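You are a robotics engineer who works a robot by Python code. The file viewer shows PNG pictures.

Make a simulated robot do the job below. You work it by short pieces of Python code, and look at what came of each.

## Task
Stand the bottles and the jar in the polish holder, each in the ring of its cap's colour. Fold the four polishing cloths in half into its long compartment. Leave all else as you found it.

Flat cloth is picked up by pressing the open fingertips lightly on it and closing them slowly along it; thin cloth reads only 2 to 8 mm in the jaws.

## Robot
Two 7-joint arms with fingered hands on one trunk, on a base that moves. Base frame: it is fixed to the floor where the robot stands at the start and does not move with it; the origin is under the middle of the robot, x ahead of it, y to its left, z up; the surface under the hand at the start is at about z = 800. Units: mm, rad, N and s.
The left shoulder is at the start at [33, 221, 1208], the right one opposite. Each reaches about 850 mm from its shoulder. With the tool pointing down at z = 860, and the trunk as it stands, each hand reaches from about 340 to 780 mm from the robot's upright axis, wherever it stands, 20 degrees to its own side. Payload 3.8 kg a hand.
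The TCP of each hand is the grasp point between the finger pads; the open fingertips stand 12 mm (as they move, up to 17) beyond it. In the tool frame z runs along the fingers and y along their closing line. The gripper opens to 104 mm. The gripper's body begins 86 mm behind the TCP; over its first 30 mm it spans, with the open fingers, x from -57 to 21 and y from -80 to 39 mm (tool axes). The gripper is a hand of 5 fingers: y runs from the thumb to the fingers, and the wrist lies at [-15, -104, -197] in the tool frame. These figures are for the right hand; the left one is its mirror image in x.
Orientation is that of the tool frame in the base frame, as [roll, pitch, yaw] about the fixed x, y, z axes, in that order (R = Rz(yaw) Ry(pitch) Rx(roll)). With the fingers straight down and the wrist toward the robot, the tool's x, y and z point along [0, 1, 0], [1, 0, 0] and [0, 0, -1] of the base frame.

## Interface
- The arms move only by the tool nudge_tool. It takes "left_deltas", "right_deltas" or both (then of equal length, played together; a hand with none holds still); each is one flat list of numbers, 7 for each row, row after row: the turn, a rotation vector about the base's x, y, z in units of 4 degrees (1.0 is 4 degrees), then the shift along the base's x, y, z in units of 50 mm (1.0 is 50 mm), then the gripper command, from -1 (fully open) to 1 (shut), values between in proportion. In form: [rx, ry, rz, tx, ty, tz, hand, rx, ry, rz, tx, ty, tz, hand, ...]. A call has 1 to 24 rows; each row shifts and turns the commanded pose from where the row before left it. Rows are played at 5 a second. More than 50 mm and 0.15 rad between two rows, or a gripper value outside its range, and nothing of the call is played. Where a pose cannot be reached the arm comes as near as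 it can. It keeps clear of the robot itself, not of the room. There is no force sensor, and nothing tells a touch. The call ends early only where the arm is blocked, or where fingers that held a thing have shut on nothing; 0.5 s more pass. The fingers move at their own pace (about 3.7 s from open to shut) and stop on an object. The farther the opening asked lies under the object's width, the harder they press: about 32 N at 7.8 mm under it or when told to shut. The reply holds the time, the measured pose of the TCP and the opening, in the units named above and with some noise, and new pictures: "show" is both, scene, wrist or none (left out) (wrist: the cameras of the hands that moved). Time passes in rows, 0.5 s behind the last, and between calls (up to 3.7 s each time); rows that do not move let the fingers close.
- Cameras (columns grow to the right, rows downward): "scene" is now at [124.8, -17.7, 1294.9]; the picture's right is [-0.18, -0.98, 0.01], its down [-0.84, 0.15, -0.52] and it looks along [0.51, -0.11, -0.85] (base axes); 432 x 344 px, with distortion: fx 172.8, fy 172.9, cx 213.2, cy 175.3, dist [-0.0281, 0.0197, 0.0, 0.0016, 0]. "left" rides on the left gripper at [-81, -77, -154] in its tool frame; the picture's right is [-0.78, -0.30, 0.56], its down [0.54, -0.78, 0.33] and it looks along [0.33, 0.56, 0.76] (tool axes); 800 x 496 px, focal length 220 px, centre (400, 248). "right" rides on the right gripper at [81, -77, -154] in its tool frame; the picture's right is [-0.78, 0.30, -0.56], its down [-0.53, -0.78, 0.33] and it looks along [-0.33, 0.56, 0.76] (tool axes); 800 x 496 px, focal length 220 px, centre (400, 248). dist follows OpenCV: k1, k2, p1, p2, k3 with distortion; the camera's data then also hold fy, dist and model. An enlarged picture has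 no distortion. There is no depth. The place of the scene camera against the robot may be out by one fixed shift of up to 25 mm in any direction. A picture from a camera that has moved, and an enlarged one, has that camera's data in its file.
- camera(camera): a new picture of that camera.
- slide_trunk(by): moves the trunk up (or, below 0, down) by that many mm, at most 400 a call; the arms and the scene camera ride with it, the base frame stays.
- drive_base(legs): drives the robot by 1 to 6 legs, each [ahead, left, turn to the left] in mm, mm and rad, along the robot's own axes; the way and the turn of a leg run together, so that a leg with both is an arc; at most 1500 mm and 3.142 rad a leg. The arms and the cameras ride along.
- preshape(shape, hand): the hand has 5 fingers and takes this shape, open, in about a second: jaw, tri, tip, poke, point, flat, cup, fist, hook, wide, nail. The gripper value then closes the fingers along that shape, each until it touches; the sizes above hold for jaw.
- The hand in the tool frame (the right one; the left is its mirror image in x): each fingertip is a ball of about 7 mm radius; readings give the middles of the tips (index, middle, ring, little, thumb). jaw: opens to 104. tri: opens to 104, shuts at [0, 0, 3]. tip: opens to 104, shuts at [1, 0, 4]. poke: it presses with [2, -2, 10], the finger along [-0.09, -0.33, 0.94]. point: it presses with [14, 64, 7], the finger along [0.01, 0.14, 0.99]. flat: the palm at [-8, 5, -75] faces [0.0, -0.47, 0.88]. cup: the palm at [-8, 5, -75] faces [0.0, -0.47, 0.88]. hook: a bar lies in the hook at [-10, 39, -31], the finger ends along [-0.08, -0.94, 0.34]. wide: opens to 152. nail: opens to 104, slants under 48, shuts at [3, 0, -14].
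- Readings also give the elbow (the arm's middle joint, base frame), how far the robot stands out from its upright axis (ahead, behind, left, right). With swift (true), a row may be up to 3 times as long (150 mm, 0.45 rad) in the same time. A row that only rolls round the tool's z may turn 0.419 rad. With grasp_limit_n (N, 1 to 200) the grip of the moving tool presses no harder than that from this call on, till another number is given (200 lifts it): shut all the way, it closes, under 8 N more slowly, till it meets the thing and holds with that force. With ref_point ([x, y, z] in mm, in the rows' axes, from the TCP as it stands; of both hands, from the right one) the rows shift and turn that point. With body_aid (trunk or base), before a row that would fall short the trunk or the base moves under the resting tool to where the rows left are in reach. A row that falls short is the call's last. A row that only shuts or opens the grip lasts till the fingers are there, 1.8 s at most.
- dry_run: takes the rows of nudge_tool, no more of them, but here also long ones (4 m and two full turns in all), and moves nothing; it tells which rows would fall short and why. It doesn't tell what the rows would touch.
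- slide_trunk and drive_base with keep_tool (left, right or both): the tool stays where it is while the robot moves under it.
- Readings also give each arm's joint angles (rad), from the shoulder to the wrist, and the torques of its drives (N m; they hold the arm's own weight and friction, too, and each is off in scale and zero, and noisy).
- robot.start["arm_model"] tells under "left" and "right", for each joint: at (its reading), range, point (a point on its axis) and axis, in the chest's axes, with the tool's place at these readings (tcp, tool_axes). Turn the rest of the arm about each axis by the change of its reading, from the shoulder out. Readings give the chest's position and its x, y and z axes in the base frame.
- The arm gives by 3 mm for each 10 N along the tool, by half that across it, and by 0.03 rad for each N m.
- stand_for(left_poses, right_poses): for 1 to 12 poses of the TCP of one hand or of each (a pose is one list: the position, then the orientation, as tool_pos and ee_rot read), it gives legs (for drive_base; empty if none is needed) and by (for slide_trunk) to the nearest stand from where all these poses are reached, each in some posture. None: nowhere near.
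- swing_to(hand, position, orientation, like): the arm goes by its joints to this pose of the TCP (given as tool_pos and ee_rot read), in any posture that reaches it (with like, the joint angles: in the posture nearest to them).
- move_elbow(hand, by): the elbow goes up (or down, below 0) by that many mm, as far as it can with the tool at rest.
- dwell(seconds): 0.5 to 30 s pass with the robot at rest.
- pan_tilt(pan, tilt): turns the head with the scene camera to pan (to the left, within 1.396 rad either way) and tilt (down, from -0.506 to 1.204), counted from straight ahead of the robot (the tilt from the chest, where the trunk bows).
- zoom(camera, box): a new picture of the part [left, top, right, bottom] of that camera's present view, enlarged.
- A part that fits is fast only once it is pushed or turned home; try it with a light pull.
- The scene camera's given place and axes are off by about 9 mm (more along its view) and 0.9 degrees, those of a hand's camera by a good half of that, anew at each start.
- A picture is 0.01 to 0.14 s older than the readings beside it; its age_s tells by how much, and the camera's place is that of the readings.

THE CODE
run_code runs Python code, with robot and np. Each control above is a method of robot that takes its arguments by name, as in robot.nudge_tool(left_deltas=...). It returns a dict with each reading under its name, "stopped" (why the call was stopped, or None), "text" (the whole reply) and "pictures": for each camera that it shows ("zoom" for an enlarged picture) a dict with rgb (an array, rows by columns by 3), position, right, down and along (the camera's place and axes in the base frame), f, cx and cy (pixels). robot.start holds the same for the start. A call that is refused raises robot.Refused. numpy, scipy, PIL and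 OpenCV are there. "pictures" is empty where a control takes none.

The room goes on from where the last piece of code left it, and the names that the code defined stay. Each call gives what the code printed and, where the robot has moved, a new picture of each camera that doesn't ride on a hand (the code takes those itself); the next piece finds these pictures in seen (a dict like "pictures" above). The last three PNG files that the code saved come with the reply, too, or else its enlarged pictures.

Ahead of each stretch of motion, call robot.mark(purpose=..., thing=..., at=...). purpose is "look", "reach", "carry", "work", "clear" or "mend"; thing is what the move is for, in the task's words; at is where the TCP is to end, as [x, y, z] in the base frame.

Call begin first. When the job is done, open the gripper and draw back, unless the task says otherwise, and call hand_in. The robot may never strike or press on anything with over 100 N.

Request:
begin()

```text
The code runs in /workdir/runs/start0.
time_s: 0.0
left_tool_pos: [428.9, -43.8, 1059.0]
left_ee_rot: [3.138, 0.003, 1.567]
left_opening: 103.6
left_shape: jaw
left_fingertips: [[-6.2, 57.8, 3.9], [11.5, 59.4, 3.8], [27.9, 60.3, 0.1], [43.0, 56.5, -18.9], [-0.2, -59.4, 2.6]]
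left_joint angles: [1.667, 0.37, -1.442, 2.004, 0.986, -1.698, 1.553]
left_joint torques: [11.36, -0.06, 5.99, -2.37, -1.32, 0.15, 0.17]
left_elbow: [316.1, 298.9, 1216.0]
right_tool_pos: [331.0, -437.2, 979.4]
right_ee_rot: [3.136, 0.005, 1.567]
right_opening: 103.6
right_shape: jaw
right_fingertips: [[5.7, 58.7, 3.0], [-11.5, 59.0, 4.4], [-28.0, 58.3, -0.4], [-42.9, 56.6, -18.9], [0.1, -58.7, 2.2]]
right_joint angles: [0.272, 2.48, -0.885, 2.33, -0.363, 0.023, 2.457]
right_joint torques: [3.13, 10.24, 3.82, -4.18, 0.05, -0.52, 0.05]
right_elbow: [11.0, -418.1, 1424.0]
trunk travel left (down, up): [-282.0, 174.0]
robot x, y, heading: [1.1, -1.2, -0.004]
stands out: [500.0, 320.0, 360.0, 500.0]
chest position: [-6.2, 0.0, 1210.9]
chest axes: [[0.9967, 0.0, -0.0811], [0.0, 1.0, 0.0001], [0.0811, -0.0001, 0.9967]]
head pan, tilt: [-0.185, 0.941]
at 0 s; pictures: scene
```

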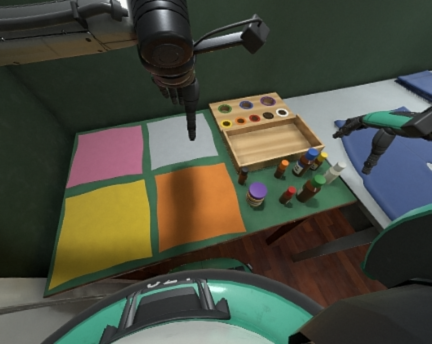

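```python
import numpy as np, cv2, json
from PIL import Image
print(robot.start.keys())
print(robot.start['pictures']['scene'].keys())
for k,v in robot.start['pictures']['scene'].items():
    if k!='rgb': print(k,v)
print(robot.start['arm_model'])
def save(p,name,scale=1):
    im=Image.fromarray(p['rgb'])
    if scale!=1: im=im.resize((int(im.width*scale),int(im.height*scale)),Image.LANCZOS)
    im.save(name)
z=robot.zoom(camera='scene',box=[200,85,360,215])
print(z['text'])
Z1=z['pictures']['zoom']
print(Z1['rgb'].shape,{k:v for k,v in Z1.items() if k!='rgb'})
save(Z1,'z1.png')
L=robot.camera(camera='left'); R=robot.camera(camera='right')
print(L['text'])
L0=L['pictures']['left'];R0=R['pictures']['right']
save(L0,'l0.png');save(R0,'r0.png')
```

```text
dict_keys(['stopped', 'text', 'time_s', 'left_tool_pos', 'left_ee_rot', 'left_opening', 'left_shape', 'left_fingertips', 'left_joint angles', 'left_joint torques', 'left_elbow', 'right_tool_pos', 'right_ee_rot', 'right_opening', 'right_shape', 'right_fingertips', 'right_joint angles', 'right_joint torques', 'right_elbow', 'trunk travel left (down, up)', 'robot x, y, heading', 'stands out', 'chest position', 'chest axes', 'head pan, tilt', 'pictures', 'arm_model'])
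dict_keys(['position', 'right', 'down', 'along', 'f', 'cx', 'cy', 'fy', 'dist', 'model', 'age_s', 'rgb'])
position [ 124.8  -17.7 1294.9]
right [-0.1834 -0.9829  0.0148]
down [-0.8393  0.1487 -0.523 ]
along [ 0.5118 -0.1084 -0.8522]
f 172.8
cx 213.2
cy 175.3
fy 172.9
dist [-0.0281  0.0197  0.      0.0016  0.    ]
model radial
age_s 0.053
{'left': {'at': [1.66661, 0.37018, -1.44147, 2.00381, 0.98594, -1.69855, 1.55317], 'range': [[-1.15192, 2.96706], [-0.40143, 2.56563], [-2.56563, 2.56563], [0.03491, 2.51327], [-2.86234, 2.86234], [-2.00713, 2.00713], [-3.00197, 3.00197]], 'point': [[39.8, 152.2, 0.2], [39.8, 221.2, 0.2], [121.1, 252.9, 8.0], [321.0, 299.5, 31.1], [342.1, 193.8, 47.1], [325.1, -27.2, 71.7], [361.8, -27.6, 30.8]], 'axis': [[0.0, -1.0, 0.0001], [-0.0958, 0.0001, 0.9954], [-0.928, -0.3618, -0.0893], [0.1414, -0.1203, -0.9826], [0.0764, 0.9909, -0.1104], [-0.7448, -0.0168, -0.6671], [-0.6672, 0.0058, 0.7448]], 'slides': [False, False, False, False, False, False, False], 'tcp': [445.8, -43.5, -115.9], 'tool_axes': [[0.0044, 1.0, -0.0038], [0.9964, -0.0041, 0.0846], [0.0846, -0.0042, -0.9964]]}, 'right': {'at': [0.2721, 2.48081, -0.88418, 2.32967, -0.36233, 0.02356, 2.45742], 'range': [[-1.15192, 2.96706], [-0.40143, 2.56563], [-2.56563, 2.56563], [0.03491, 2.51327], [-2.86234, 2.86234], [-2.00713, 2.00713], [-3.00197, 3.00197]], 'point': [[39.8, -152.0, 0.3], [39.8, -221.0, 0.3], [21.2, -274.7, 66.9], [-0.4, -418.2, 213.9], [81.6, -446.0, 147.6], [233.7, -450.7, -15.5], [270.5, -451.0, -56.4]], 'axis': [[0.0, -1.0, 0.0001], [-0.9632, 0.0, -0.2689], [-0.2123, -0.6136, 0.7605], [0.6403, 0.5006, 0.5826], [0.6818, -0.0209, -0.7313], [0.4732, 0.7749, 0.4191], [0.6685, -0.006, -0.7437]], 'slides': [False, False, False, False, False, False, False], 'tcp': [354.8, -437.0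, -203.0], 'tool_axes': [[0.0041, 1.0, -0.0044], [0.9963, -0.0037, 0.0863], [0.0863, -0.0047, -0.9963]]}}
2.62 times; it has an f, cx and cy of its own
(343, 432, 3) {'position': array([ 124.8,  -17.7, 1294.9]), 'right': array([-0.1834, -0.9829,  0.0148]), 'down': array([-0.8393,  0.1487, -0.523 ]), 'along': array([ 0.5118, -0.1084, -0.8522]), 'f': 453.1, 'cx': 39.8, 'cy': 238.1, 'age_s': 0.053}
taken
at 0 s; pictures: z1.png, l0.png, r0.png
```

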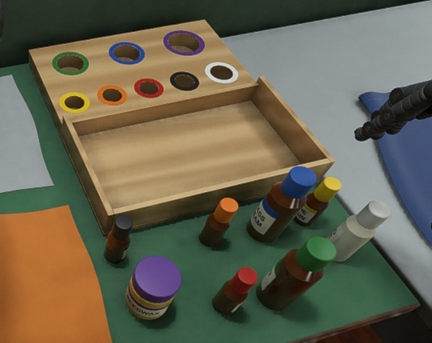

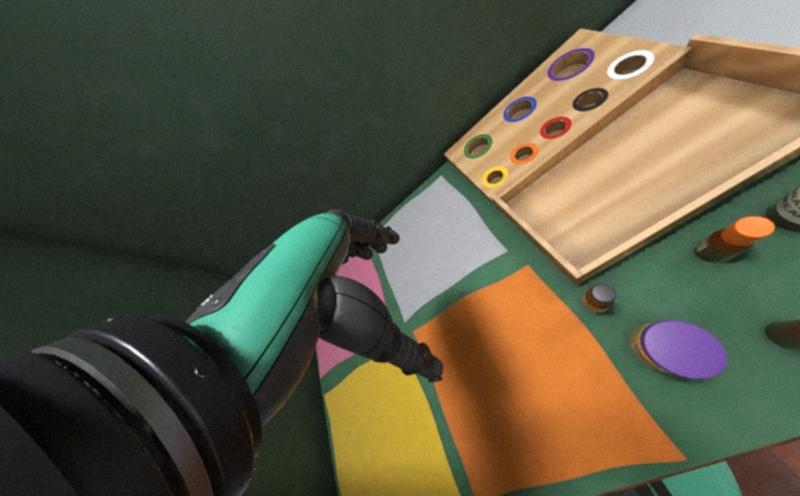

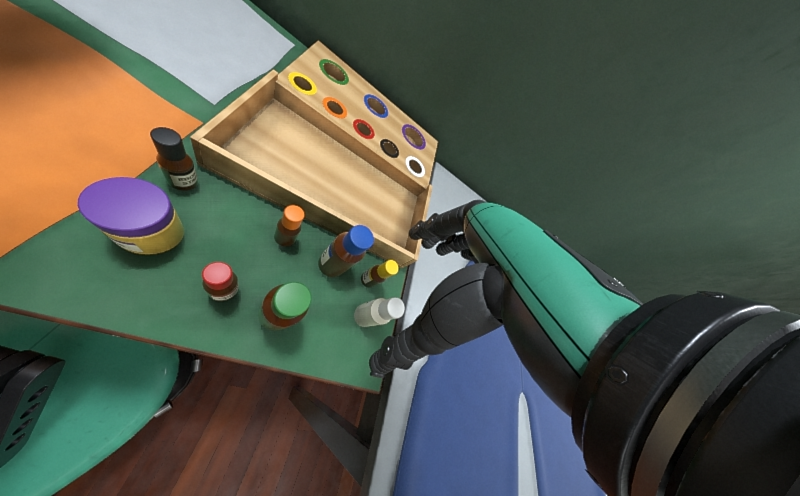

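```python
from scipy.spatial.transform import Rotation as Rot
from scipy.optimize import least_squares
def meta(p): return {k:v for k,v in p.items() if k!='rgb'}
print(meta(L0)); print(meta(R0))
def ray(p,u,v):
    f=p['f']; fy=p.get('fy',f)
    x=(u-p['cx'])/f; y=(v-p['cy'])/fy
    if p.get('dist') is not None and np.any(np.array(p['dist'])!=0):
        K=np.array([[f,0,p['cx']],[0,fy,p['cy']],[0,0,1.]])
        x,y=cv2.undistortPoints(np.array([[[u,v]]],float),K,np.array(p['dist'],float))[0,0]
    d=np.array(p['right'])*x+np.array(p['down'])*y+np.array(p['along'])
    return np.array(p['position'],float),d/np.linalg.norm(d)
def onz(p,u,v,z):
    o,d=ray(p,u,v); return o+d*(z-o[2])/d[2]
def proj(p,X):
    X=np.atleast_2d(np.array(X,float))-np.array(p['position'])
    c=np.stack([X@np.array(p['right']),X@np.array(p['down']),X@np.array(p['along'])],1)
    x=c[:,0]/c[:,2];y=c[:,1]/c[:,2]
    if p.get('dist') is not None:
        k1,k2,p1,p2,k3=p['dist']; r2=x*x+y*y; rr=1+k1*r2+k2*r2**2+k3*r2**3
        x,y=x*rr+2*p1*x*y+p2*(r2+2*x*x), y*rr+p1*(r2+2*y*y)+2*p2*x*y
    return np.stack([x*p['f']+p['cx'],y*p.get('fy',p['f'])+p['cy']],1)
def tri(obs):
    A=np.zeros((3,3));b=np.zeros(3);rs=[]
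    for p,u,v in obs:
        o,d=ray(p,u,v);M=np.eye(3)-np.outer(d,d);A+=M;b+=M@o;rs.append((o,M))
    X=np.linalg.solve(A,b)
    return X,[float(np.linalg.norm(M@(X-o))) for o,M in rs]
def zoom(cam,box): return robot.zoom(camera=cam,box=list(box))['pictures']['zoom']
def mosaic(cam,box,tile=(72,57),mag=6):
    # stitch zoomed tiles in one undistorted pinhole picture
    l,t,r,b=box; tiles=[]
    xs=np.arange(l,r,tile[0]-8); ys=np.arange(t,b,tile[1]-8)
    W,H=(432,344) if cam=='scene' else (800,496)
    for y in ys:
        for x in xs:
            x0=min(x,W-tile[0]);y0=min(y,H-tile[1])
            tiles.append(zoom(cam,[int(x0),int(y0),int(x0+tile[0]),int(y0+tile[1])]))
    f=max(tt['f'] for tt in tiles)
    x0=min(-tt['cx']/tt['f'] for tt in tiles);x1=max((tt['rgb'].shape[1]-tt['cx'])/tt['f'] for tt in tiles)
    y0=min(-tt['cy']/tt['f'] for tt in tiles);y1=max((tt['rgb'].shape[0]-tt['cy'])/tt['f'] for tt in tiles)
    w=int((x1-x0)*f);h=int((y1-y0)*f);cx=-x0*f;cy=-y0*f
    acc=np.zeros((h,w,3));wt=np.zeros((h,w))
    for tt in tiles:
        s=f/tt['f'];M=np.array([[s,0,cx-s*tt['cx']],[0,s,cy-s*tt['cy']]])
        m=np.zeros(tt['rgb'].shape[:2],np.float32);m[2:-2,2:-2]=1
        a=cv2.warpAffine(tt['rgb'].astype(np.float32),M,(w,h),flags=cv2.INTER_CUBIC);mm=cv2.warpAffine(m,M,(w,h))
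        acc+=a*mm[...,None];wt+=mm
    out=dict(meta(tiles[0]));out.update(f=f,cx=cx,cy=cy,rgb=np.clip(acc/np.maximum(wt,1e-6)[...,None],0,255).astype(np.uint8))
    return out
S1=mosaic('scene',[200,85,350,215])
print(S1['rgb'].shape,meta(S1)); save(S1,'s1.png')
S2=mosaic('scene',[35,100,250,295],tile=(108,86))
print(S2['rgb'].shape,meta(S2)); save(S2,'s2.png')
```

```text
{'position': array([ 350.6, -122.9, 1214.1]), 'right': array([-0.2978, -0.7778, -0.5534]), 'down': array([-0.7726,  0.5369, -0.3388]), 'along': array([ 0.5607,  0.3267, -0.7609]), 'f': 219.6, 'cx': 400.0, 'cy': 248.0, 'age_s': 0.047}
{'position': array([ 252.4, -354.1, 1134.1]), 'right': array([ 0.289 , -0.774 ,  0.5635]), 'down': array([-0.7775, -0.5332, -0.3335]), 'along': array([ 0.5586, -0.3417, -0.7558]), 'f': 219.6, 'cx': 400.0, 'cy': 248.0, 'age_s': 0.043}
(935, 1201, 3) {'position': array([ 124.8,  -17.7, 1294.9]), 'right': array([-0.1834, -0.9829,  0.0148]), 'down': array([-0.8393,  0.1487, -0.523 ]), 'along': array([ 0.5118, -0.1084, -0.8522]), 'f': 1034.3, 'cx': 79.76993597206054, 'cy': 544.5856809111262, 'age_s': 0.053}
(968, 1234, 3) {'position': array([ 124.8,  -17.7, 1294.9]), 'right': array([-0.1834, -0.9829,  0.0148]), 'down': array([-0.8393,  0.1487, -0.523 ]), 'along': array([ 0.5118, -0.1084, -0.8522]), 'f': 685.2, 'cx': 715.1227172474636, 'cy': 302.3504190560212, 'age_s': 0.053}
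at 0 s; pictures: s1.png, s2.png
```

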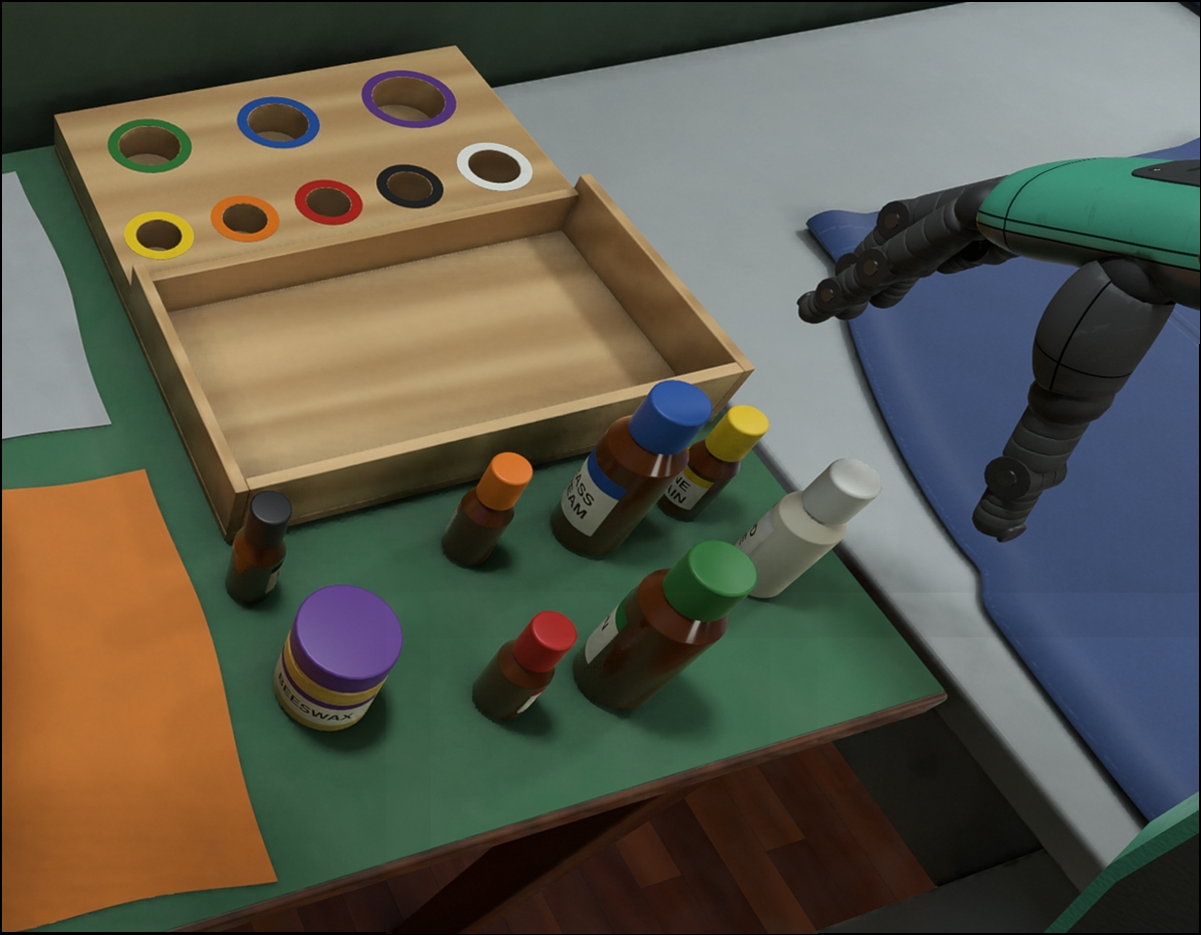

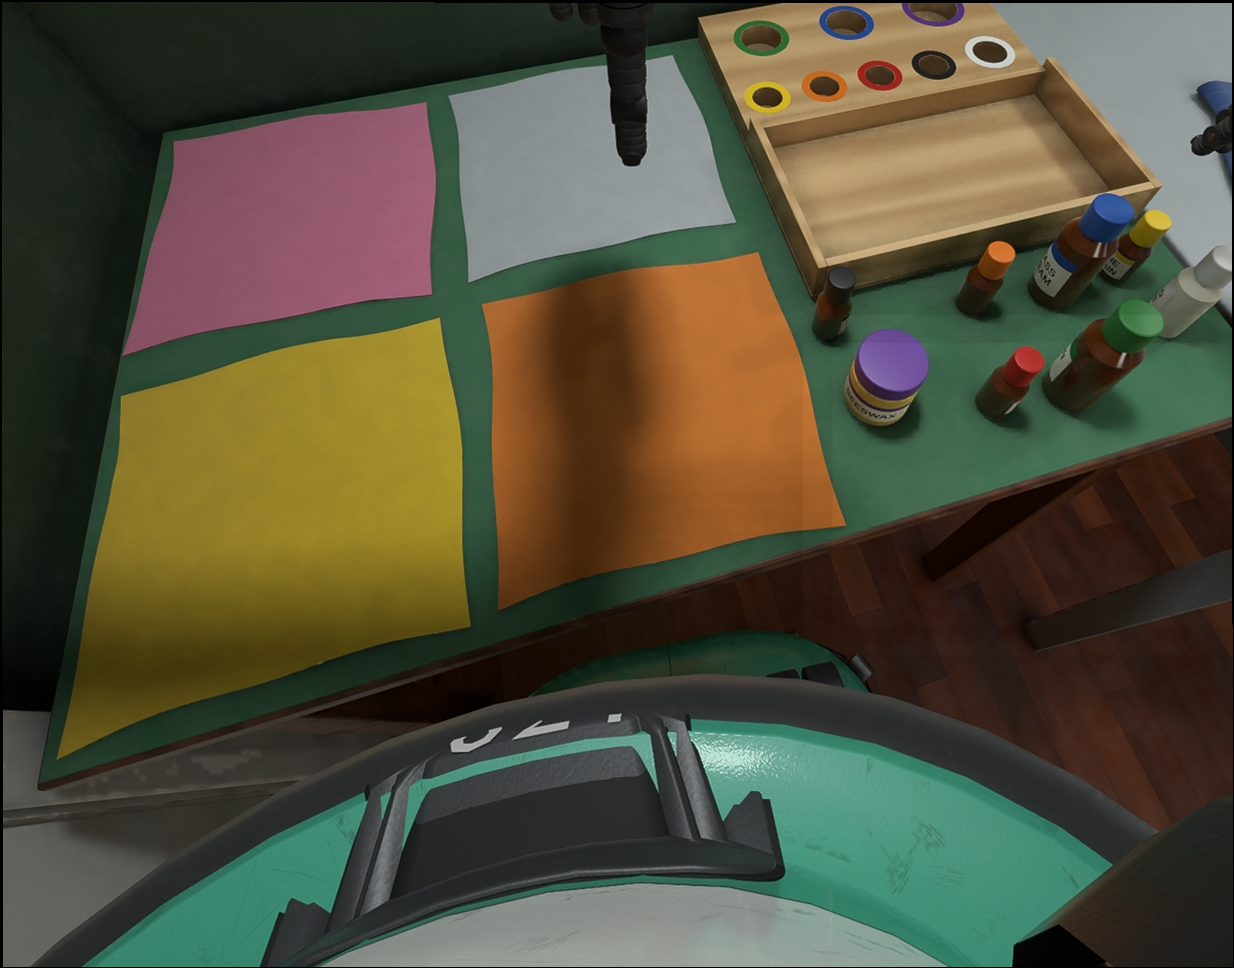

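```python
L1=mosaic('left',[310,10,800,490],tile=(267,165))
print(L1['rgb'].shape,meta(L1)); save(L1,'l1.png')
R1=mosaic('right',[0,10,440,400],tile=(267,165))
print(R1['rgb'].shape,meta(R1)); save(R1,'r1.png')
```

```text
(1457, 1468, 3) {'position': array([ 350.6, -122.9, 1214.1]), 'right': array([-0.2978, -0.7778, -0.5534]), 'down': array([-0.7726,  0.5369, -0.3388]), 'along': array([ 0.5607,  0.3267, -0.7609]), 'f': 657.8, 'cx': 269.7, 'cy': 713.9, 'age_s': 0.047}
(1436, 1576, 3) {'position': array([ 252.4, -354.1, 1134.1]), 'right': array([ 0.289 , -0.774 ,  0.5635]), 'down': array([-0.7775, -0.5332, -0.3335]), 'along': array([ 0.5586, -0.3417, -0.7558]), 'f': 657.8, 'cx': 1198.5, 'cy': 713.9, 'age_s': 0.043}
at 0 s; pictures: l1.png, r1.png
```

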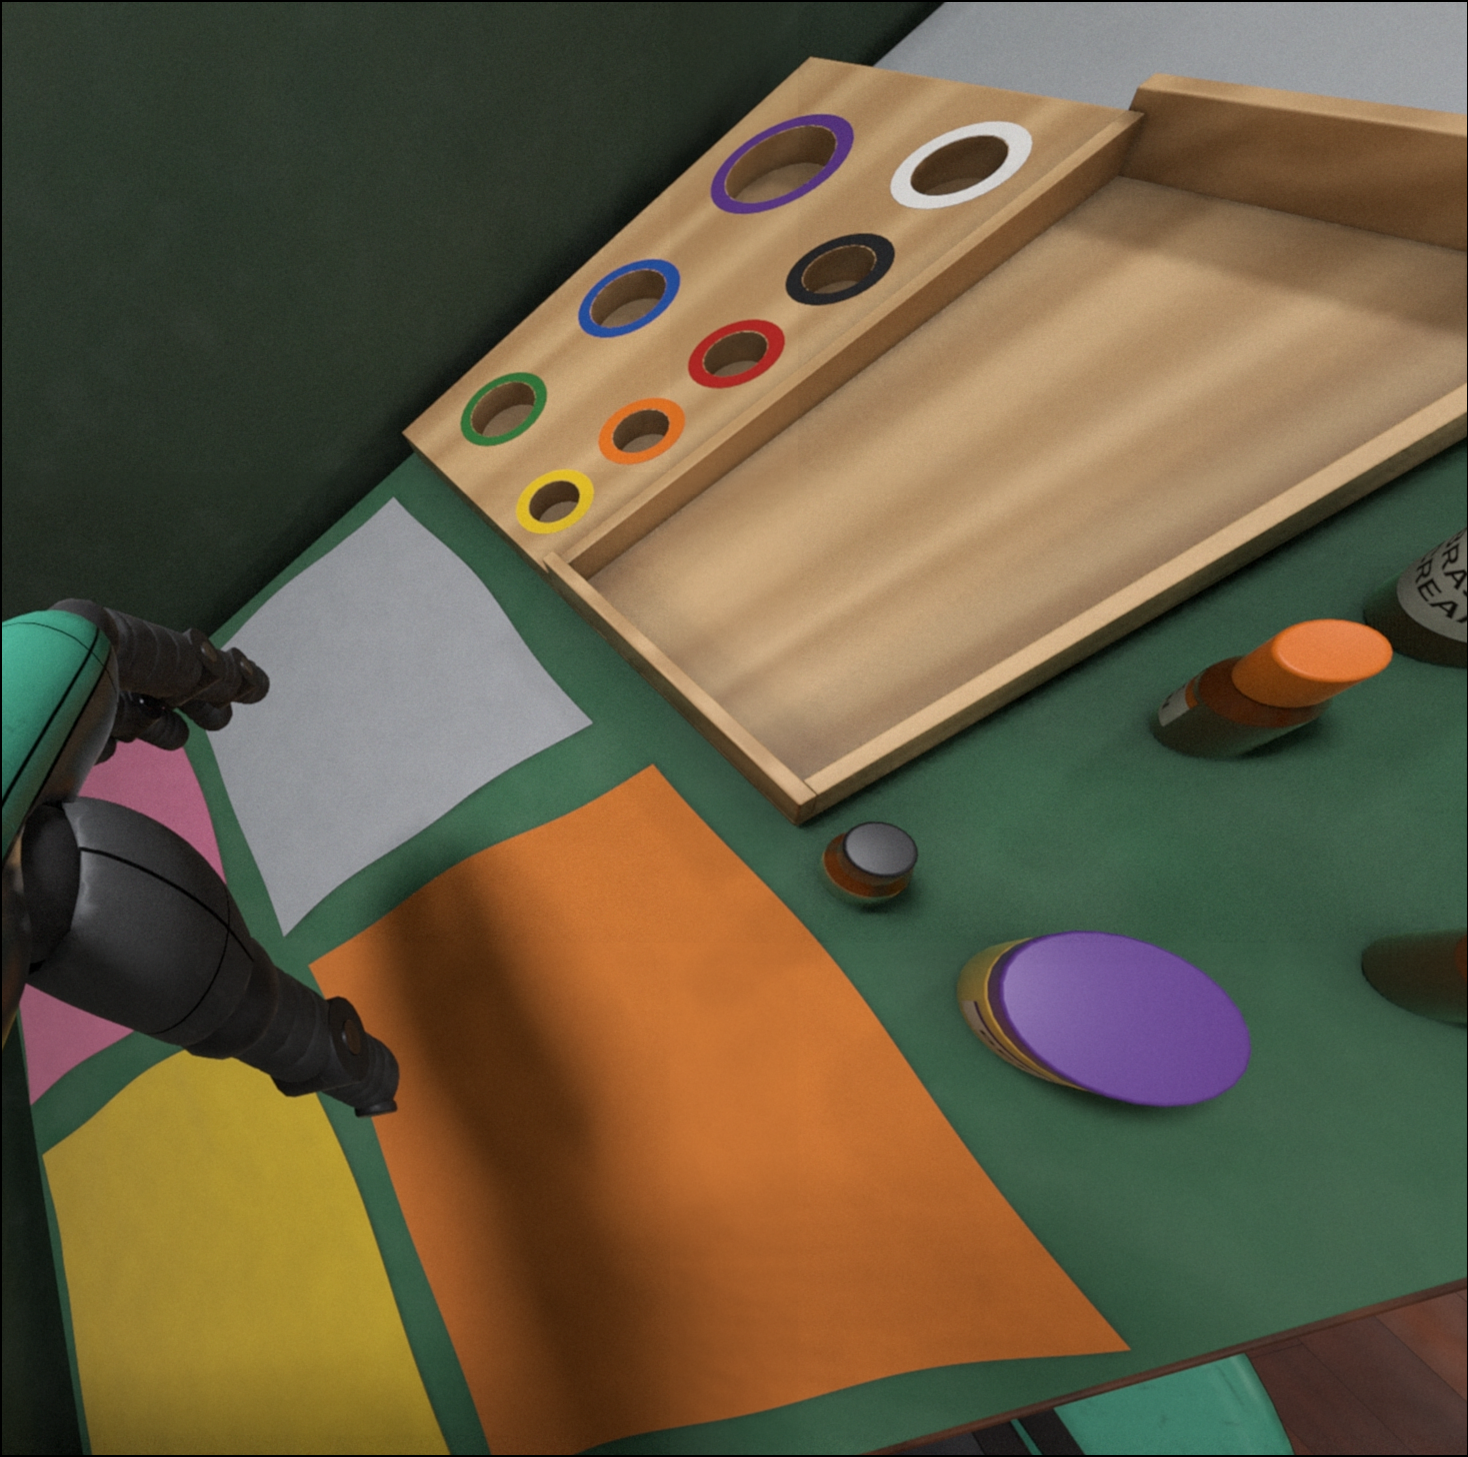

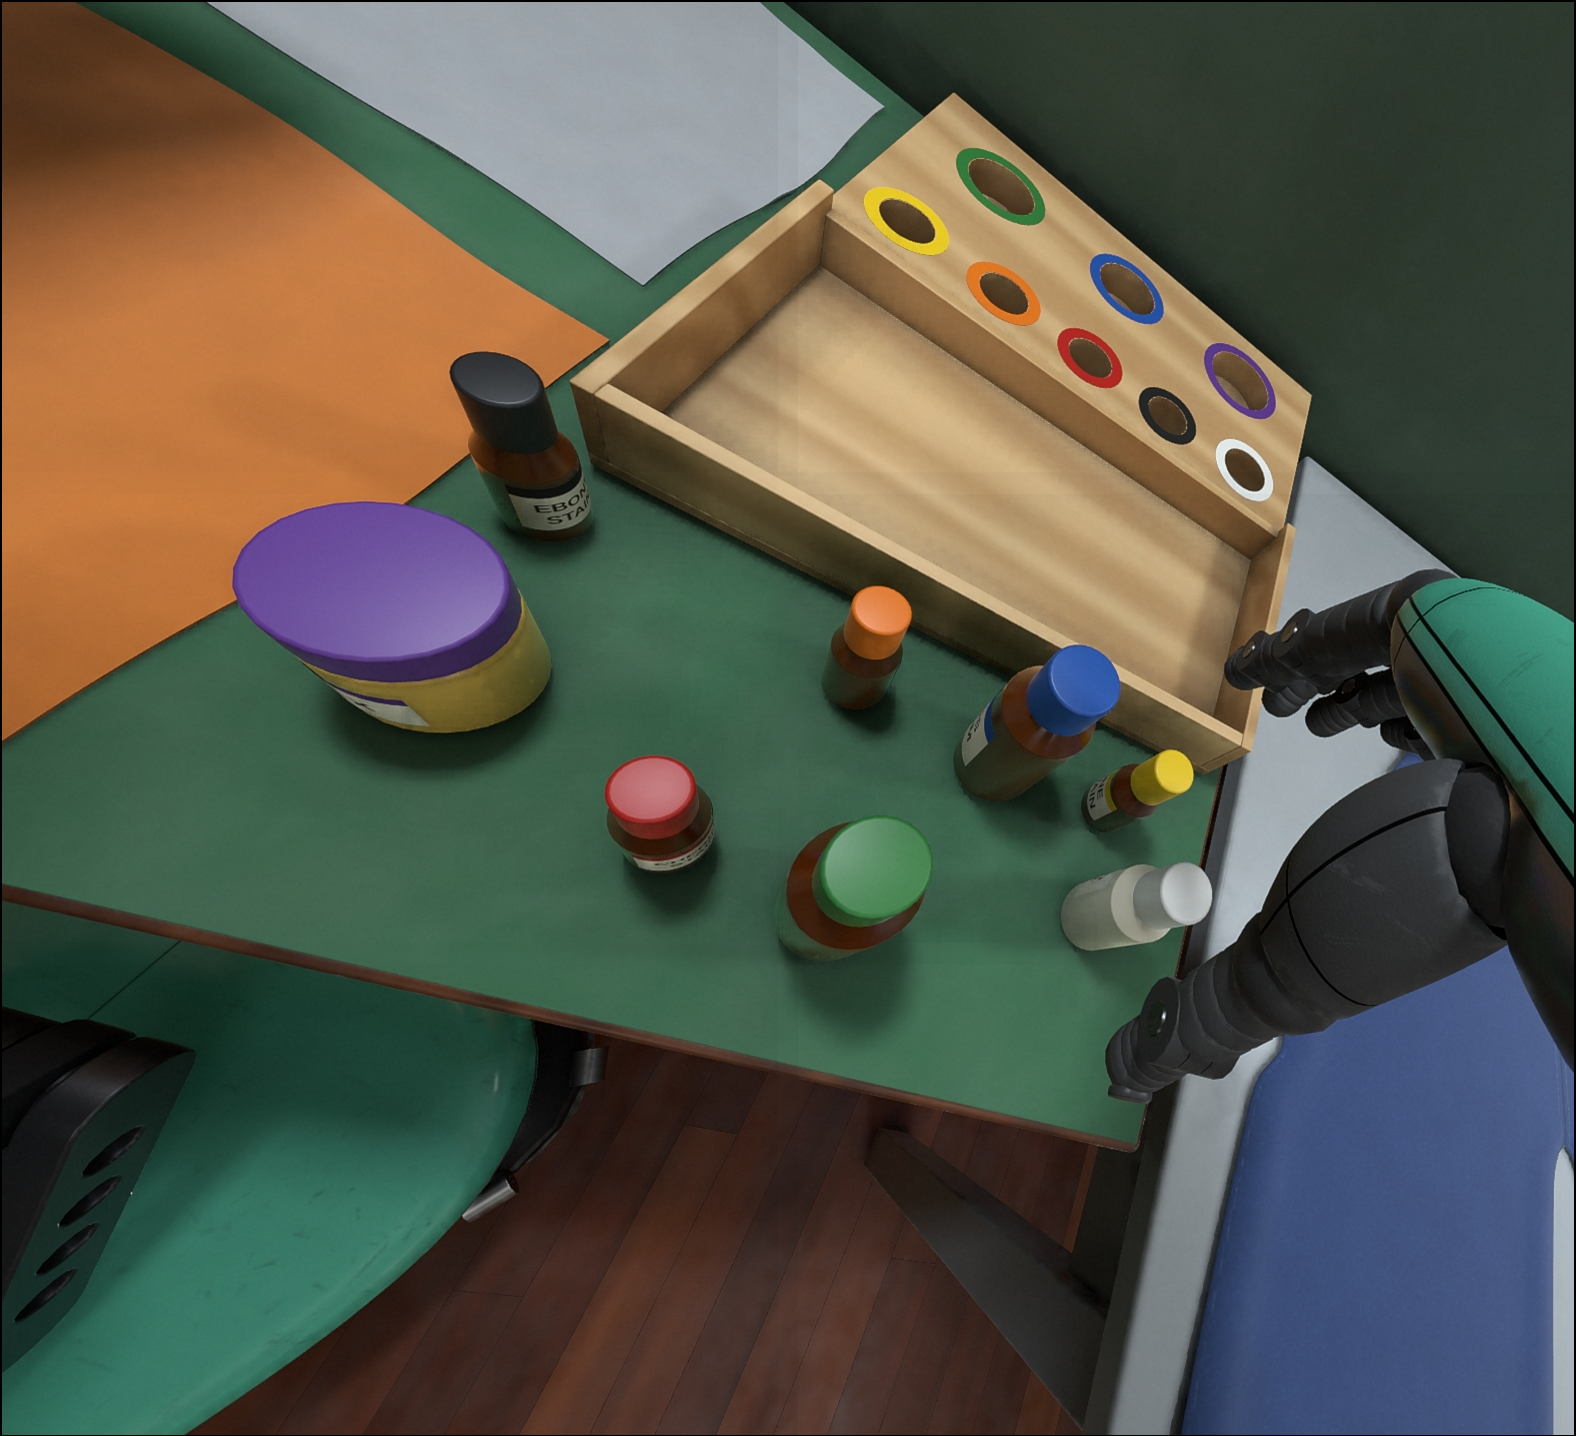

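```python
cams={'S1':S1,'S2':S2,'L1':L1,'R1':R1}
obs={
'r_green':{'S1':(149.5,146),'L1':(504,409),'R1':(1000.5,186)},
'r_blue':{'S1':(278,122.5),'L1':(629.5,298.5),'R1':(1127,289)},
'r_purple':{'S1':(409,99),'L1':(782,164),'R1':(1240,381)},
'r_yellow':{'S1':(159,235.5),'L1':(555,501),'R1':(906.5,221)},
'r_orange':{'S1':(245,218.5),'L1':(642,431),'R1':(1003,293)},
'r_red':{'S1':(328.5,202),'L1':(736.5,354),'R1':(1090,358)},
'r_black':{'S1':(410,186),'L1':(840,269),'R1':(1167,415.5)},
'r_white':{'S1':(494,166.5),'L1':(961,165),'R1':(1244,470)},
'c_black':{'S1':(271,508),'L1':(881,849),'R1':(496,378)},
'c_orange':{'S1':(510.5,469),'L1':(1333,650),'R1':(881,610)},
'c_purple':{'S1':(347,632),'L1':(1120,1016),'R1':(376,582)},
'c_blue':{'S1':(679,404),'R1':(1084,680)},
'c_yellow':{'S1':(747,422),'R1':(1172,772)},
'c_white':{'S1':(855,480),'R1':(1187,894)},
'c_green':{'S1':(722,569),'R1':(875,867)},
'c_red':{'S1':(553,630),'R1':(652,790)},
't_oFR':{'S1':(146,470),'L1':(654,765),'R1':(609,341)},
't_oNR':{'S1':(277,882),'L1':(1131,1350)},
't_gNR':{'S1':(111,424),'L1':(593,722),'R1':(643,285)},
't_gFR':{'S1':(17,172),'L1':(394,497),'R1':(885,107)},
't_gNL':{'S2':(469,282),'L1':(284,937)},
't_oFL':{'S2':(482,304),'L1':(309,965)},
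't_yFL':{'S2':(121,396),'L1':(43,1155)},
'r_hFL':{'S1':(55,116),'L1':(403,433),'R1':(954,93)},
'r_hFR':{'S1':(457,46),'L1':(811,57),'R1':(1311,396)},
'h_NL':{'S1':(236,491),'L1':(800,803),'R1':(571,381)},
'h_NR':{'S1':(754,369),'R1':(1249,752)},
'h_inFR':{'S1':(564,229),'L1':(1118,175),'R1':(1251,557)},
}
for k,o in obs.items():
    X,r=tri([(cams[c],*uv) for c,uv in o.items()])
    s=''
    if 'L1' in o and 'R1' in o:
        X2,r2=tri([(cams[c],*o[c]) for c in ('L1','R1')]); s=f'  LR {X2.round(1)} {np.round(r2,1)}'
    print(k,X.round(1),np.round(r,1),s)
```

```text
r_green [ 746.2 -206.3  822.6] [21.2 13.6 13.1]   LR [ 724.2 -215.2  848.6] [2.2 2.2]
r_blue [ 752.8 -307.2  826.4] [23.7 14.2 13.8]   LR [ 732.4 -312.3  850.9] [2.6 2.6]
r_purple [ 756.1 -410.9  832.9] [26.1 14.2 14.6]   LR [ 739.2 -413.6  854.8] [2.6 2.6]
r_yellow [ 653.  -191.2  820.1] [18.4 13.2 12. ]   LR [ 634.9 -200.6  845.9] [2.5 2.5]
r_orange [ 657.2 -254.   822.8] [20.2 13.7 12.5]   LR [ 639.3 -260.8  848. ] [2.8 2.8]
r_red [ 662.1 -316.7  824.9] [21.9 14.  13.1]   LR [ 644.8 -321.1  849.3] [3.1 3.1]
r_black [ 665.5 -378.1  828.4] [23.5 14.  13.4]   LR [ 649.4 -380.5  851.6] [2.9 2.9]
r_white [ 671.3 -443.7  832.6] [25.4 14.  14.3]   LR [ 656.9 -445.2  854.2] [3. 3.]
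c_black [ 389.3 -184.5  867.2] [13.9 13.6  7.6]   LR [ 384.3 -194.5  885.7] [3.5 3.5]
c_orange [ 391.5 -318.3  867.9] [17.8 14.9  9. ]   LR [ 384.9 -323.   888.5] [4. 4.]
c_purple [ 318.6 -205.4  854.2] [14.2 14.2  5. ]   LR [ 315.9 -214.9  871.9] [3.2 3.2]
c_blue [ 423.5 -411.9  861.8] [6.1 6.1] 
c_yellow [ 443.  -500.6  801.3] [5.5 5.5] 
c_white [ 384.  -537.   803.5] [0.2 0.2] 
c_green [ 310.7 -373.8  869.4] [2.2 2.2] 
c_red [ 307.2 -297.7  839.3] [1.4 1.4] 
t_oFR [ 481.5 -144.5  786. ] [13.1 12.6  9.3]   LR [ 472.3 -155.8  810.9] [3.3 3.3]
t_oNR [ 221.4 -151.   795.1] [12.2 12.2] 
t_gNR [ 522.4 -131.1  784.9] [13.8 12.8 10. ]   LR [ 510.6 -143.4  811.3] [3. 3.]
t_gFR [ 779.3 -109.9  786.5] [19.  11.6 13.4]   LR [ 755.8 -122.7  814.7] [2.4 2.4]
t_gNL [501.4 130.4 763.9] [4. 4.] 
t_oFL [474.2 118.  764.8] [4.8 4.8] 
t_yFL [431.4 403.8 776.1] [1.6 1.6] 
r_hFL [ 797.2 -143.5  819.6] [20.6 12.  13.7]   LR [ 774.  -154.7  845.5] [2.4 2.4]
r_hFR [ 811.6 -470.4  836. ] [27.7 13.6 15.5]   LR [ 798.4 -473.3  855.1] [2.4 2.4]
h_NL [ 421.7 -179.3  837.5] [13.8 13.5  7.9]   LR [ 415.  -189.3  858. ] [3.4 3.4]
h_NR [ 512.3 -569.   764. ] [8.9 8.9] 
h_inFR [ 623.8 -482.8  811.8] [24.3 12.5 15. ]   LR [ 611.5 -482.1  834. ] [4.1 4.1]
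at 0 s; pictures: none, as the robot has not moved
```

```python
def corr(p,dt,rv):
    q=dict(p);Rm=Rot.from_rotvec(rv).as_matrix()
    q['position']=np.array(p['position'])+dt
    for k in('right','down','along'): q[k]=Rm@np.array(p[k])
    return q
st=robot.start
def toolR(r): return Rot.from_euler('xyz',r).as_matrix()
for h in('left','right'):
    Rm=toolR(st[h+'_ee_rot']);P=np.array(st[h+'_tool_pos'])
    tips=P+np.array(st[h+'_fingertips'])@Rm.T
    print(h,tips.round(1))
    print(' S',proj(S1 if h=='right' else S2,tips).round(0).tolist())
    print(' own',proj(R1 if h=='right' else L1,tips).round(0).tolist())
names=list(obs)
grp={'S1':0,'S2':0,'L1':1,'R1':2}
X0=np.array([tri([(cams[c],*uv) for c,uv in obs[k].items()])[0] for k in names])
def unpack(x): return x[:18].reshape(3,6),x[18],x[19],x[20:].reshape(-1,3)
def res(x):
    C,zt,zr,X=unpack(x);r=[]
    cc={c:corr(cams[c],C[g,:3],C[g,3:]) for c,g in grp.items()}
    for i,k in enumerate(names):
        for c,uv in obs[k].items(): r+=list((proj(cc[c],X[i])[0]-uv)/(1.5 if k[0]!='c' else 2.5))
        if k[0]=='t': r.append((X[i,2]-zt)/0.7)
        if k[0]=='r': r.append((X[i,2]-zr)/0.3)
    r+=list(C[0,:3]/15)+list(C[0,3:]/0.01)
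    for g in(1,2): r+=list(C[g,:3]/4)+list(C[g,3:]/0.008)
    return np.array(r)
s=least_squares(res,np.r_[np.zeros(18),800,840,X0.ravel()],x_scale='jac')
C,zt,zr,X=unpack(s.x);print(s.cost,len(s.fun));print(C[:,:3].round(1),np.degrees(C[:,3:]).round(2),zt,zr)
PT=dict(zip(names,X))
for k in names: print(k,PT[k].round(1))
```

```text
left [[ 4.8670e+02 -5.0200e+01  1.0553e+03]
 [ 4.8840e+02 -3.2500e+01  1.0554e+03]
 [ 4.8930e+02 -1.6100e+01  1.0590e+03]
 [ 4.8550e+02 -1.0000e+00  1.0780e+03]
 [ 3.6950e+02 -4.3800e+01  1.0562e+03]]
 S [[649.0, -17.0], [618.0, -16.0], [588.0, -20.0], [555.0, -46.0], [668.0, 128.0]]
 own [[242.0, 677.0], [202.0, 702.0], [160.0, 722.0], [90.0, 736.0], [355.0, 1056.0]]
right [[ 389.7 -431.7  976.7]
 [ 390.  -448.9  975.4]
 [ 389.2 -465.4  980.3]
 [ 387.3 -480.2  998.8]
 [ 272.3 -436.9  976.9]]
 S [[890.0, 275.0], [922.0, 273.0], [965.0, 261.0], [1032.0, 227.0], [1083.0, 492.0]]
 own [[1231.0, 676.0], [1267.0, 704.0], [1310.0, 726.0], [1378.0, 736.0], [1121.0, 1051.0]]
15.986530860882059 183
[[-11.9 -21.1  12.3]
 [  3.5  -1.2   1.3]
 [ -2.6   2.7  -2.2]] [[-0.03 -1.17 -0.05]
 [ 0.49  0.4   0.36]
 [ 0.72  0.46 -0.22]] 810.3087834833203 842.2578394882718
r_green [ 727.1 -210.2  842.3]
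r_blue [ 737.4 -308.4  842.3]
r_purple [ 748.  -412.8  842.3]
r_yellow [ 635.  -195.9  842.2]
r_orange [ 641.  -256.3  842.3]
r_red [ 647.4 -317.2  842.3]
r_black [ 653.9 -378.1  842.3]
r_white [ 663.6 -444.8  842.3]
c_black [ 382.9 -191.1  885.5]
c_orange [ 384.2 -319.5  885.7]
c_purple [ 314.4 -211.5  873.1]
c_blue [ 385.4 -394.4  920. ]
c_yellow [ 392.9 -457.8  883.3]
c_white [ 339.7 -477.2  897.5]
c_green [ 292.6 -365.   921.3]
c_red [ 293.  -301.3  884.2]
t_oFR [ 470.4 -151.6  810.4]
t_oNR [ 222.5 -160.1  810.3]
t_gNR [ 509.  -138.8  810.2]
t_gFR [ 756.4 -117.4  810.4]
t_gNL [483.6 104.8 810.4]
t_oFL [459.   93.5 810.3]
t_yFL [422.5 370.7 810.1]
r_hFL [ 773.2 -150.   842.2]
r_hFR [ 807.5 -473.2  842.2]
h_NL [ 413.6 -185.6  857.8]
h_NR [ 445.9 -509.   856.8]
h_inFR [ 617.1 -482.6  821.2]
at 0 s; pictures: none, as the robot has not moved
```

```python
S3=mosaic('scene',[0,0,432,344],tile=(144,114))
print(S3['rgb'].shape,meta(S3))
g=dict(S3); g['rgb']=(255*(S3['rgb']/255.)**0.6).astype(np.uint8); save(g,'s3.png')
g=dict(L0); g['rgb']=(255*(L0['rgb']/255.)**0.6).astype(np.uint8); save(g,'l0g.png',1.6)
```

```text
(1037, 1294, 3) {'position': array([ 124.8,  -17.7, 1294.9]), 'right': array([-0.1834, -0.9829,  0.0148]), 'down': array([-0.8393,  0.1487, -0.523 ]), 'along': array([ 0.5118, -0.1084, -0.8522]), 'f': 516.9, 'cx': 641.0889516757599, 'cy': 528.579080638878, 'age_s': 0.053}
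at 0 s; pictures: s3.png, l0g.png
```

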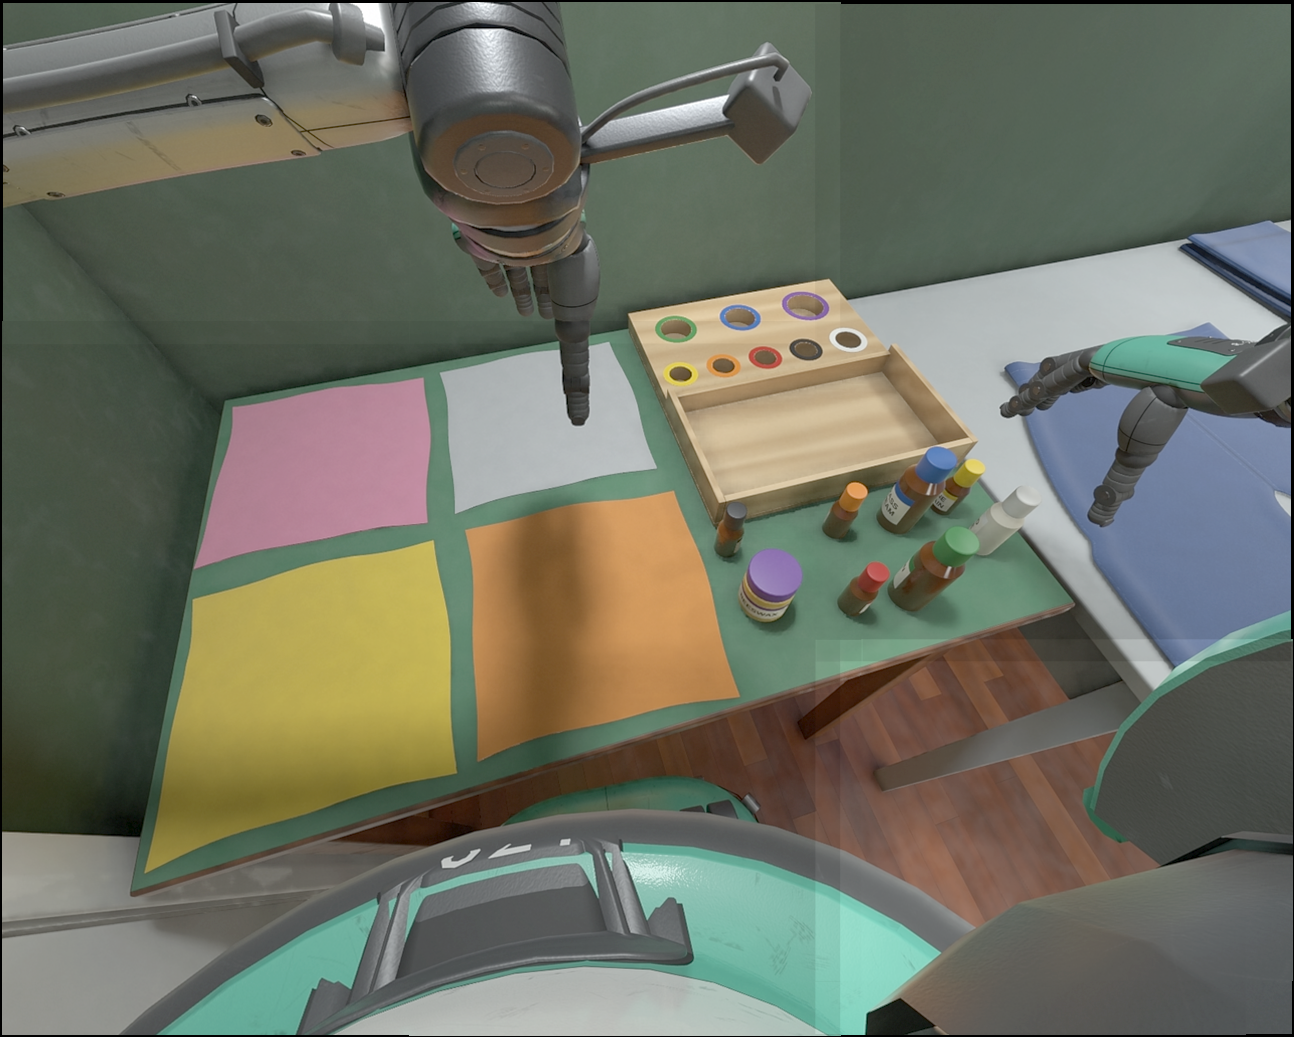

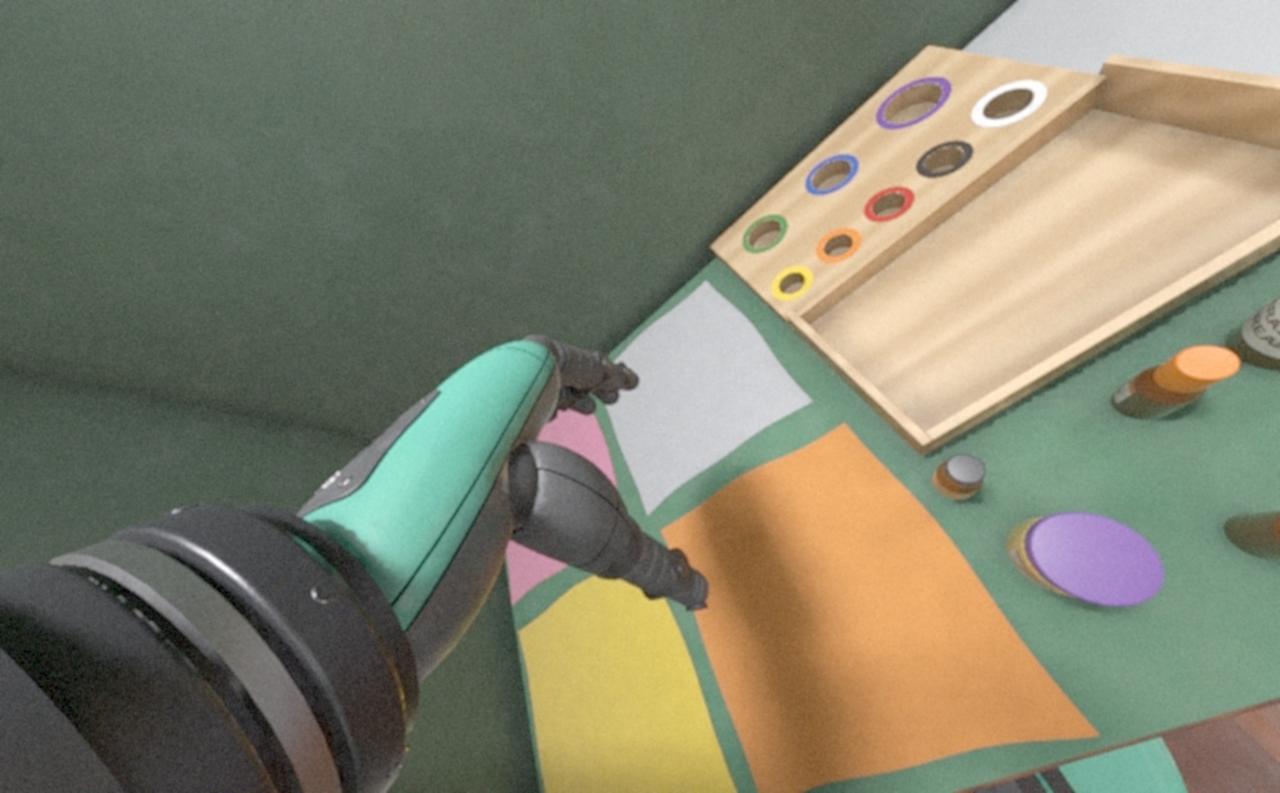

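```python
cS=lambda p:corr(p,C[0,:3],C[0,3:]); cL=lambda p:corr(p,C[1,:3],C[1,3:]); cR=lambda p:corr(p,C[2,:3],C[2,3:])
def line2(p,uv):
    o,d=ray(p,*uv);return o[:2],d[:2]/np.linalg.norm(d[:2])
def isect(a,b):
    t=np.linalg.solve(np.stack([a[1],-b[1]],1),b[0]-a[0]);return a[0]+a[1]*t[0]
for uv in[(25,208),(120,300),(200,382)]:
  for uv2 in [(0,365/1.6),(200/1.6,402/1.6),(360/1.6,436/1.6)]:
    print(uv,uv2,isect(line2(cS(S3),uv),line2(cL(L0),uv2)).round(0))
for n,uv in dict(tFL=(224,401),tNL=(131,890),tNR=(1074,604)).items(): print(n,onz(cS(S3),*uv,zt).round(0))
cl={'pink':[(174,141),(427,103),(431,294),(122,355)],'grey':[(449,96),(673,56),(736,222),(469,282)],'yellow':[(121,396),(440,318),(470,627),(57,760)],'orange':[(482,304),(759,253),(846,525),(499,609)]}
for n,c in cl.items():
    P=np.array([onz(cS(S2),*uv,zt) for uv in c]);print(n,P[:,:2].round(0).tolist(),np.linalg.norm(P-np.roll(P,-1,0),axis=1).round(0))
print('leg foot',onz(cS(S3),805,735,0).round(0),onz(cS(S3),882,785,0).round(0),'base front',onz(cS(S3),650,778,250).round(0),onz(cS(S3),650,778,400).round(0))
for uv in [(0,831),(140,833),(0,935),(330,890)]: print(line2(cS(S3),uv))
print(onz(cS(S3),470,835,0))
# far wall where the grey table meets it
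for uv in [(855,298),(1180,245)]: print([onz(cS(S3),*uv,z).round(0) for z in (750,780,800)])
print(tri([(cS(S1),497,88),(cL(L1),875,66)]))
print(tri([(cS(S1),808,222),(cR(R1),1398,760)]))
```

```text
(25, 208) (0, 228.125) [745. 447.]
(25, 208) (125.0, 251.25) [757. 456.]
(25, 208) (225.0, 272.5) [755. 454.]
(120, 300) (0, 228.125) [733. 429.]
(120, 300) (125.0, 251.25) [744. 437.]
(120, 300) (225.0, 272.5) [742. 436.]
(200, 382) (0, 228.125) [725. 418.]
(200, 382) (125.0, 251.25) [736. 426.]
(200, 382) (225.0, 272.5) [735. 425.]
tFL [724. 409. 810.]
tNL [166. 351. 810.]
tNR [ 251. -536.  810.]
pink [[710.0, 395.0], [724.0, 149.0], [477.0, 137.0], [461.0, 380.0]] [246. 247. 244. 250.]
grey [[731.0, 127.0], [756.0, -117.0], [509.0, -139.0], [484.0, 104.0]] [245. 247. 245. 248.]
yellow [[422.0, 371.0], [451.0, 128.0], [204.0, 102.0], [176.0, 344.0]] [244. 248. 243. 248.]
orange [[459.0, 93.0], [470.0, -152.0], [223.0, -161.0], [212.0, 83.0]] [246. 248. 244. 247.]
leg foot [ 286. -487.    0.] [ 151. -623.    0.] base front [234. -91. 250.] [217. -84. 400.]
(array([112.94118253, -38.80601559]), array([0.22256702, 0.97491739]))
(array([112.94118253, -38.80601559]), array([0.2299596 , 0.97320017]))
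(array([112.94118253, -38.80601559]), array([0.08652823, 0.9962494 ]))
(array([112.94118253, -38.80601559]), array([0.10322302, 0.99465824]))
[223.98067184 302.50005942   0.        ]
[array([ 882., -584.,  750.]), array([ 840., -554.,  780.]), array([ 813., -535.,  800.])]
[array([  940., -1309.,   750.]), array([  895., -1241.,   780.]), array([  865., -1195.,   800.])]
(array([ 836.34333809, -541.60970355,  778.15217086]), [1.803919187912337, 1.8039191879123049])
(array([ 632.68162089, -731.43225321,  753.7601664 ]), [19.77218788360797, 19.772187883607792])
at 0 s; pictures: none, as the robot has not moved
```

```python
TH=0.100
U=np.array([np.cos(TH),np.sin(TH),0]);V=np.array([-np.sin(TH),np.cos(TH),0]);EZ=np.array([0,0,1.])
def uvz(P): P=np.array(P);return np.stack([P@U,P@V,P[...,2]],-1)
def xyz(u,v,z): return U*u+V*v+EZ*z
R0m=np.array([[0,1,0],[1,0,0],[0,0,-1.]])
def ori(yaw=0,pitch=0,roll=0):
    # degrees; yaw about z, pitch>0: fingers point ahead (wrist back), roll>0: wrist to the right
    return Rot.from_euler('z',yaw,degrees=True).as_matrix()@Rot.from_euler('y',-pitch,degrees=True).as_matrix()@Rot.from_euler('x',roll,degrees=True).as_matrix()@R0m
def pose(P,Rm): return list(map(float,P))+list(map(float,Rot.from_matrix(Rm).as_euler('xyz')))
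cols=['green','blue','purple','yellow','orange','red','black','white']
for c in cols: print(c,uvz(PT['c_'+c]).round(0),uvz(PT['r_'+c]).round(0))
for yaw in (0,20,-20):
    ps=[pose(PT['c_'+c]-[0,0,10],ori(yaw)) for c in ['green','purple','red','black','white','yellow']]+[pose(PT['r_'+c]+[0,0,dz],ori(yaw)) for c,dz in [('green',80),('purple',35),('purple',130),('blue',170),('yellow',45),('white',55)]]
    r=robot.stand_for(right_poses=ps);print(yaw,r['text'])
r=robot.dry_run(right_deltas=[0,0,0,8.3,0.5,-1.5,-1]);print(r)
```

```text
green [ 255. -392.  921.] [ 702. -282.  842.]
blue [ 344. -431.  920.] [ 703. -380.  842.]
purple [ 292. -242.  873.] [ 703. -485.  842.]
yellow [ 345. -495.  883.] [ 612. -258.  842.]
orange [ 350. -356.  886.] [ 612. -319.  842.]
red [ 261. -329.  884.] [ 613. -380.  842.]
black [ 362. -228.  885.] [ 613. -441.  842.]
white [ 290. -509.  898.] [ 616. -509.  842.]
0 legs: None
by: None
20 legs: [[0.0, -225.0, 0.0], [0.0, 0.0, 1.571]]
by: 100.0
-20 legs: None
by: None
{'stopped': None, 'text': 'right hand would fall short: row 1 (row 1: joint 1, 2 at its end (1 is at the shoulder); short by 74.0 mm and 0.0 rad; the last pose is in reach with the trunk moved by -100.0 mm; with body_aid the robot looks for a place from which the rows are in reach)\nright fingertips at the last pose, as now bent (base frame): [[804.0, -406.0, 902.0], [805.0, -423.0, 901.0], [805.0, -440.0, 905.0], [803.0, -455.0, 924.0], [687.0, -412.0, 902.0]]', 'right hand would fall short': 'row 1 (row 1: joint 1, 2 at its end (1 is at the shoulder); short by 74.0 mm and 0.0 rad; the last pose is in reach with the trunk moved by -100.0 mm; with body_aid the robot looks for a place from which the rows are in reach)', 'right fingertips at the last pose, as now bent (base frame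)': [[804.0, -406.0, 902.0], [805.0, -423.0, 901.0], [805.0, -440.0, 905.0], [803.0, -455.0, 924.0], [687.0, -412.0, 902.0]], 'pictures': {}}
at 0 s; pictures: scene
```

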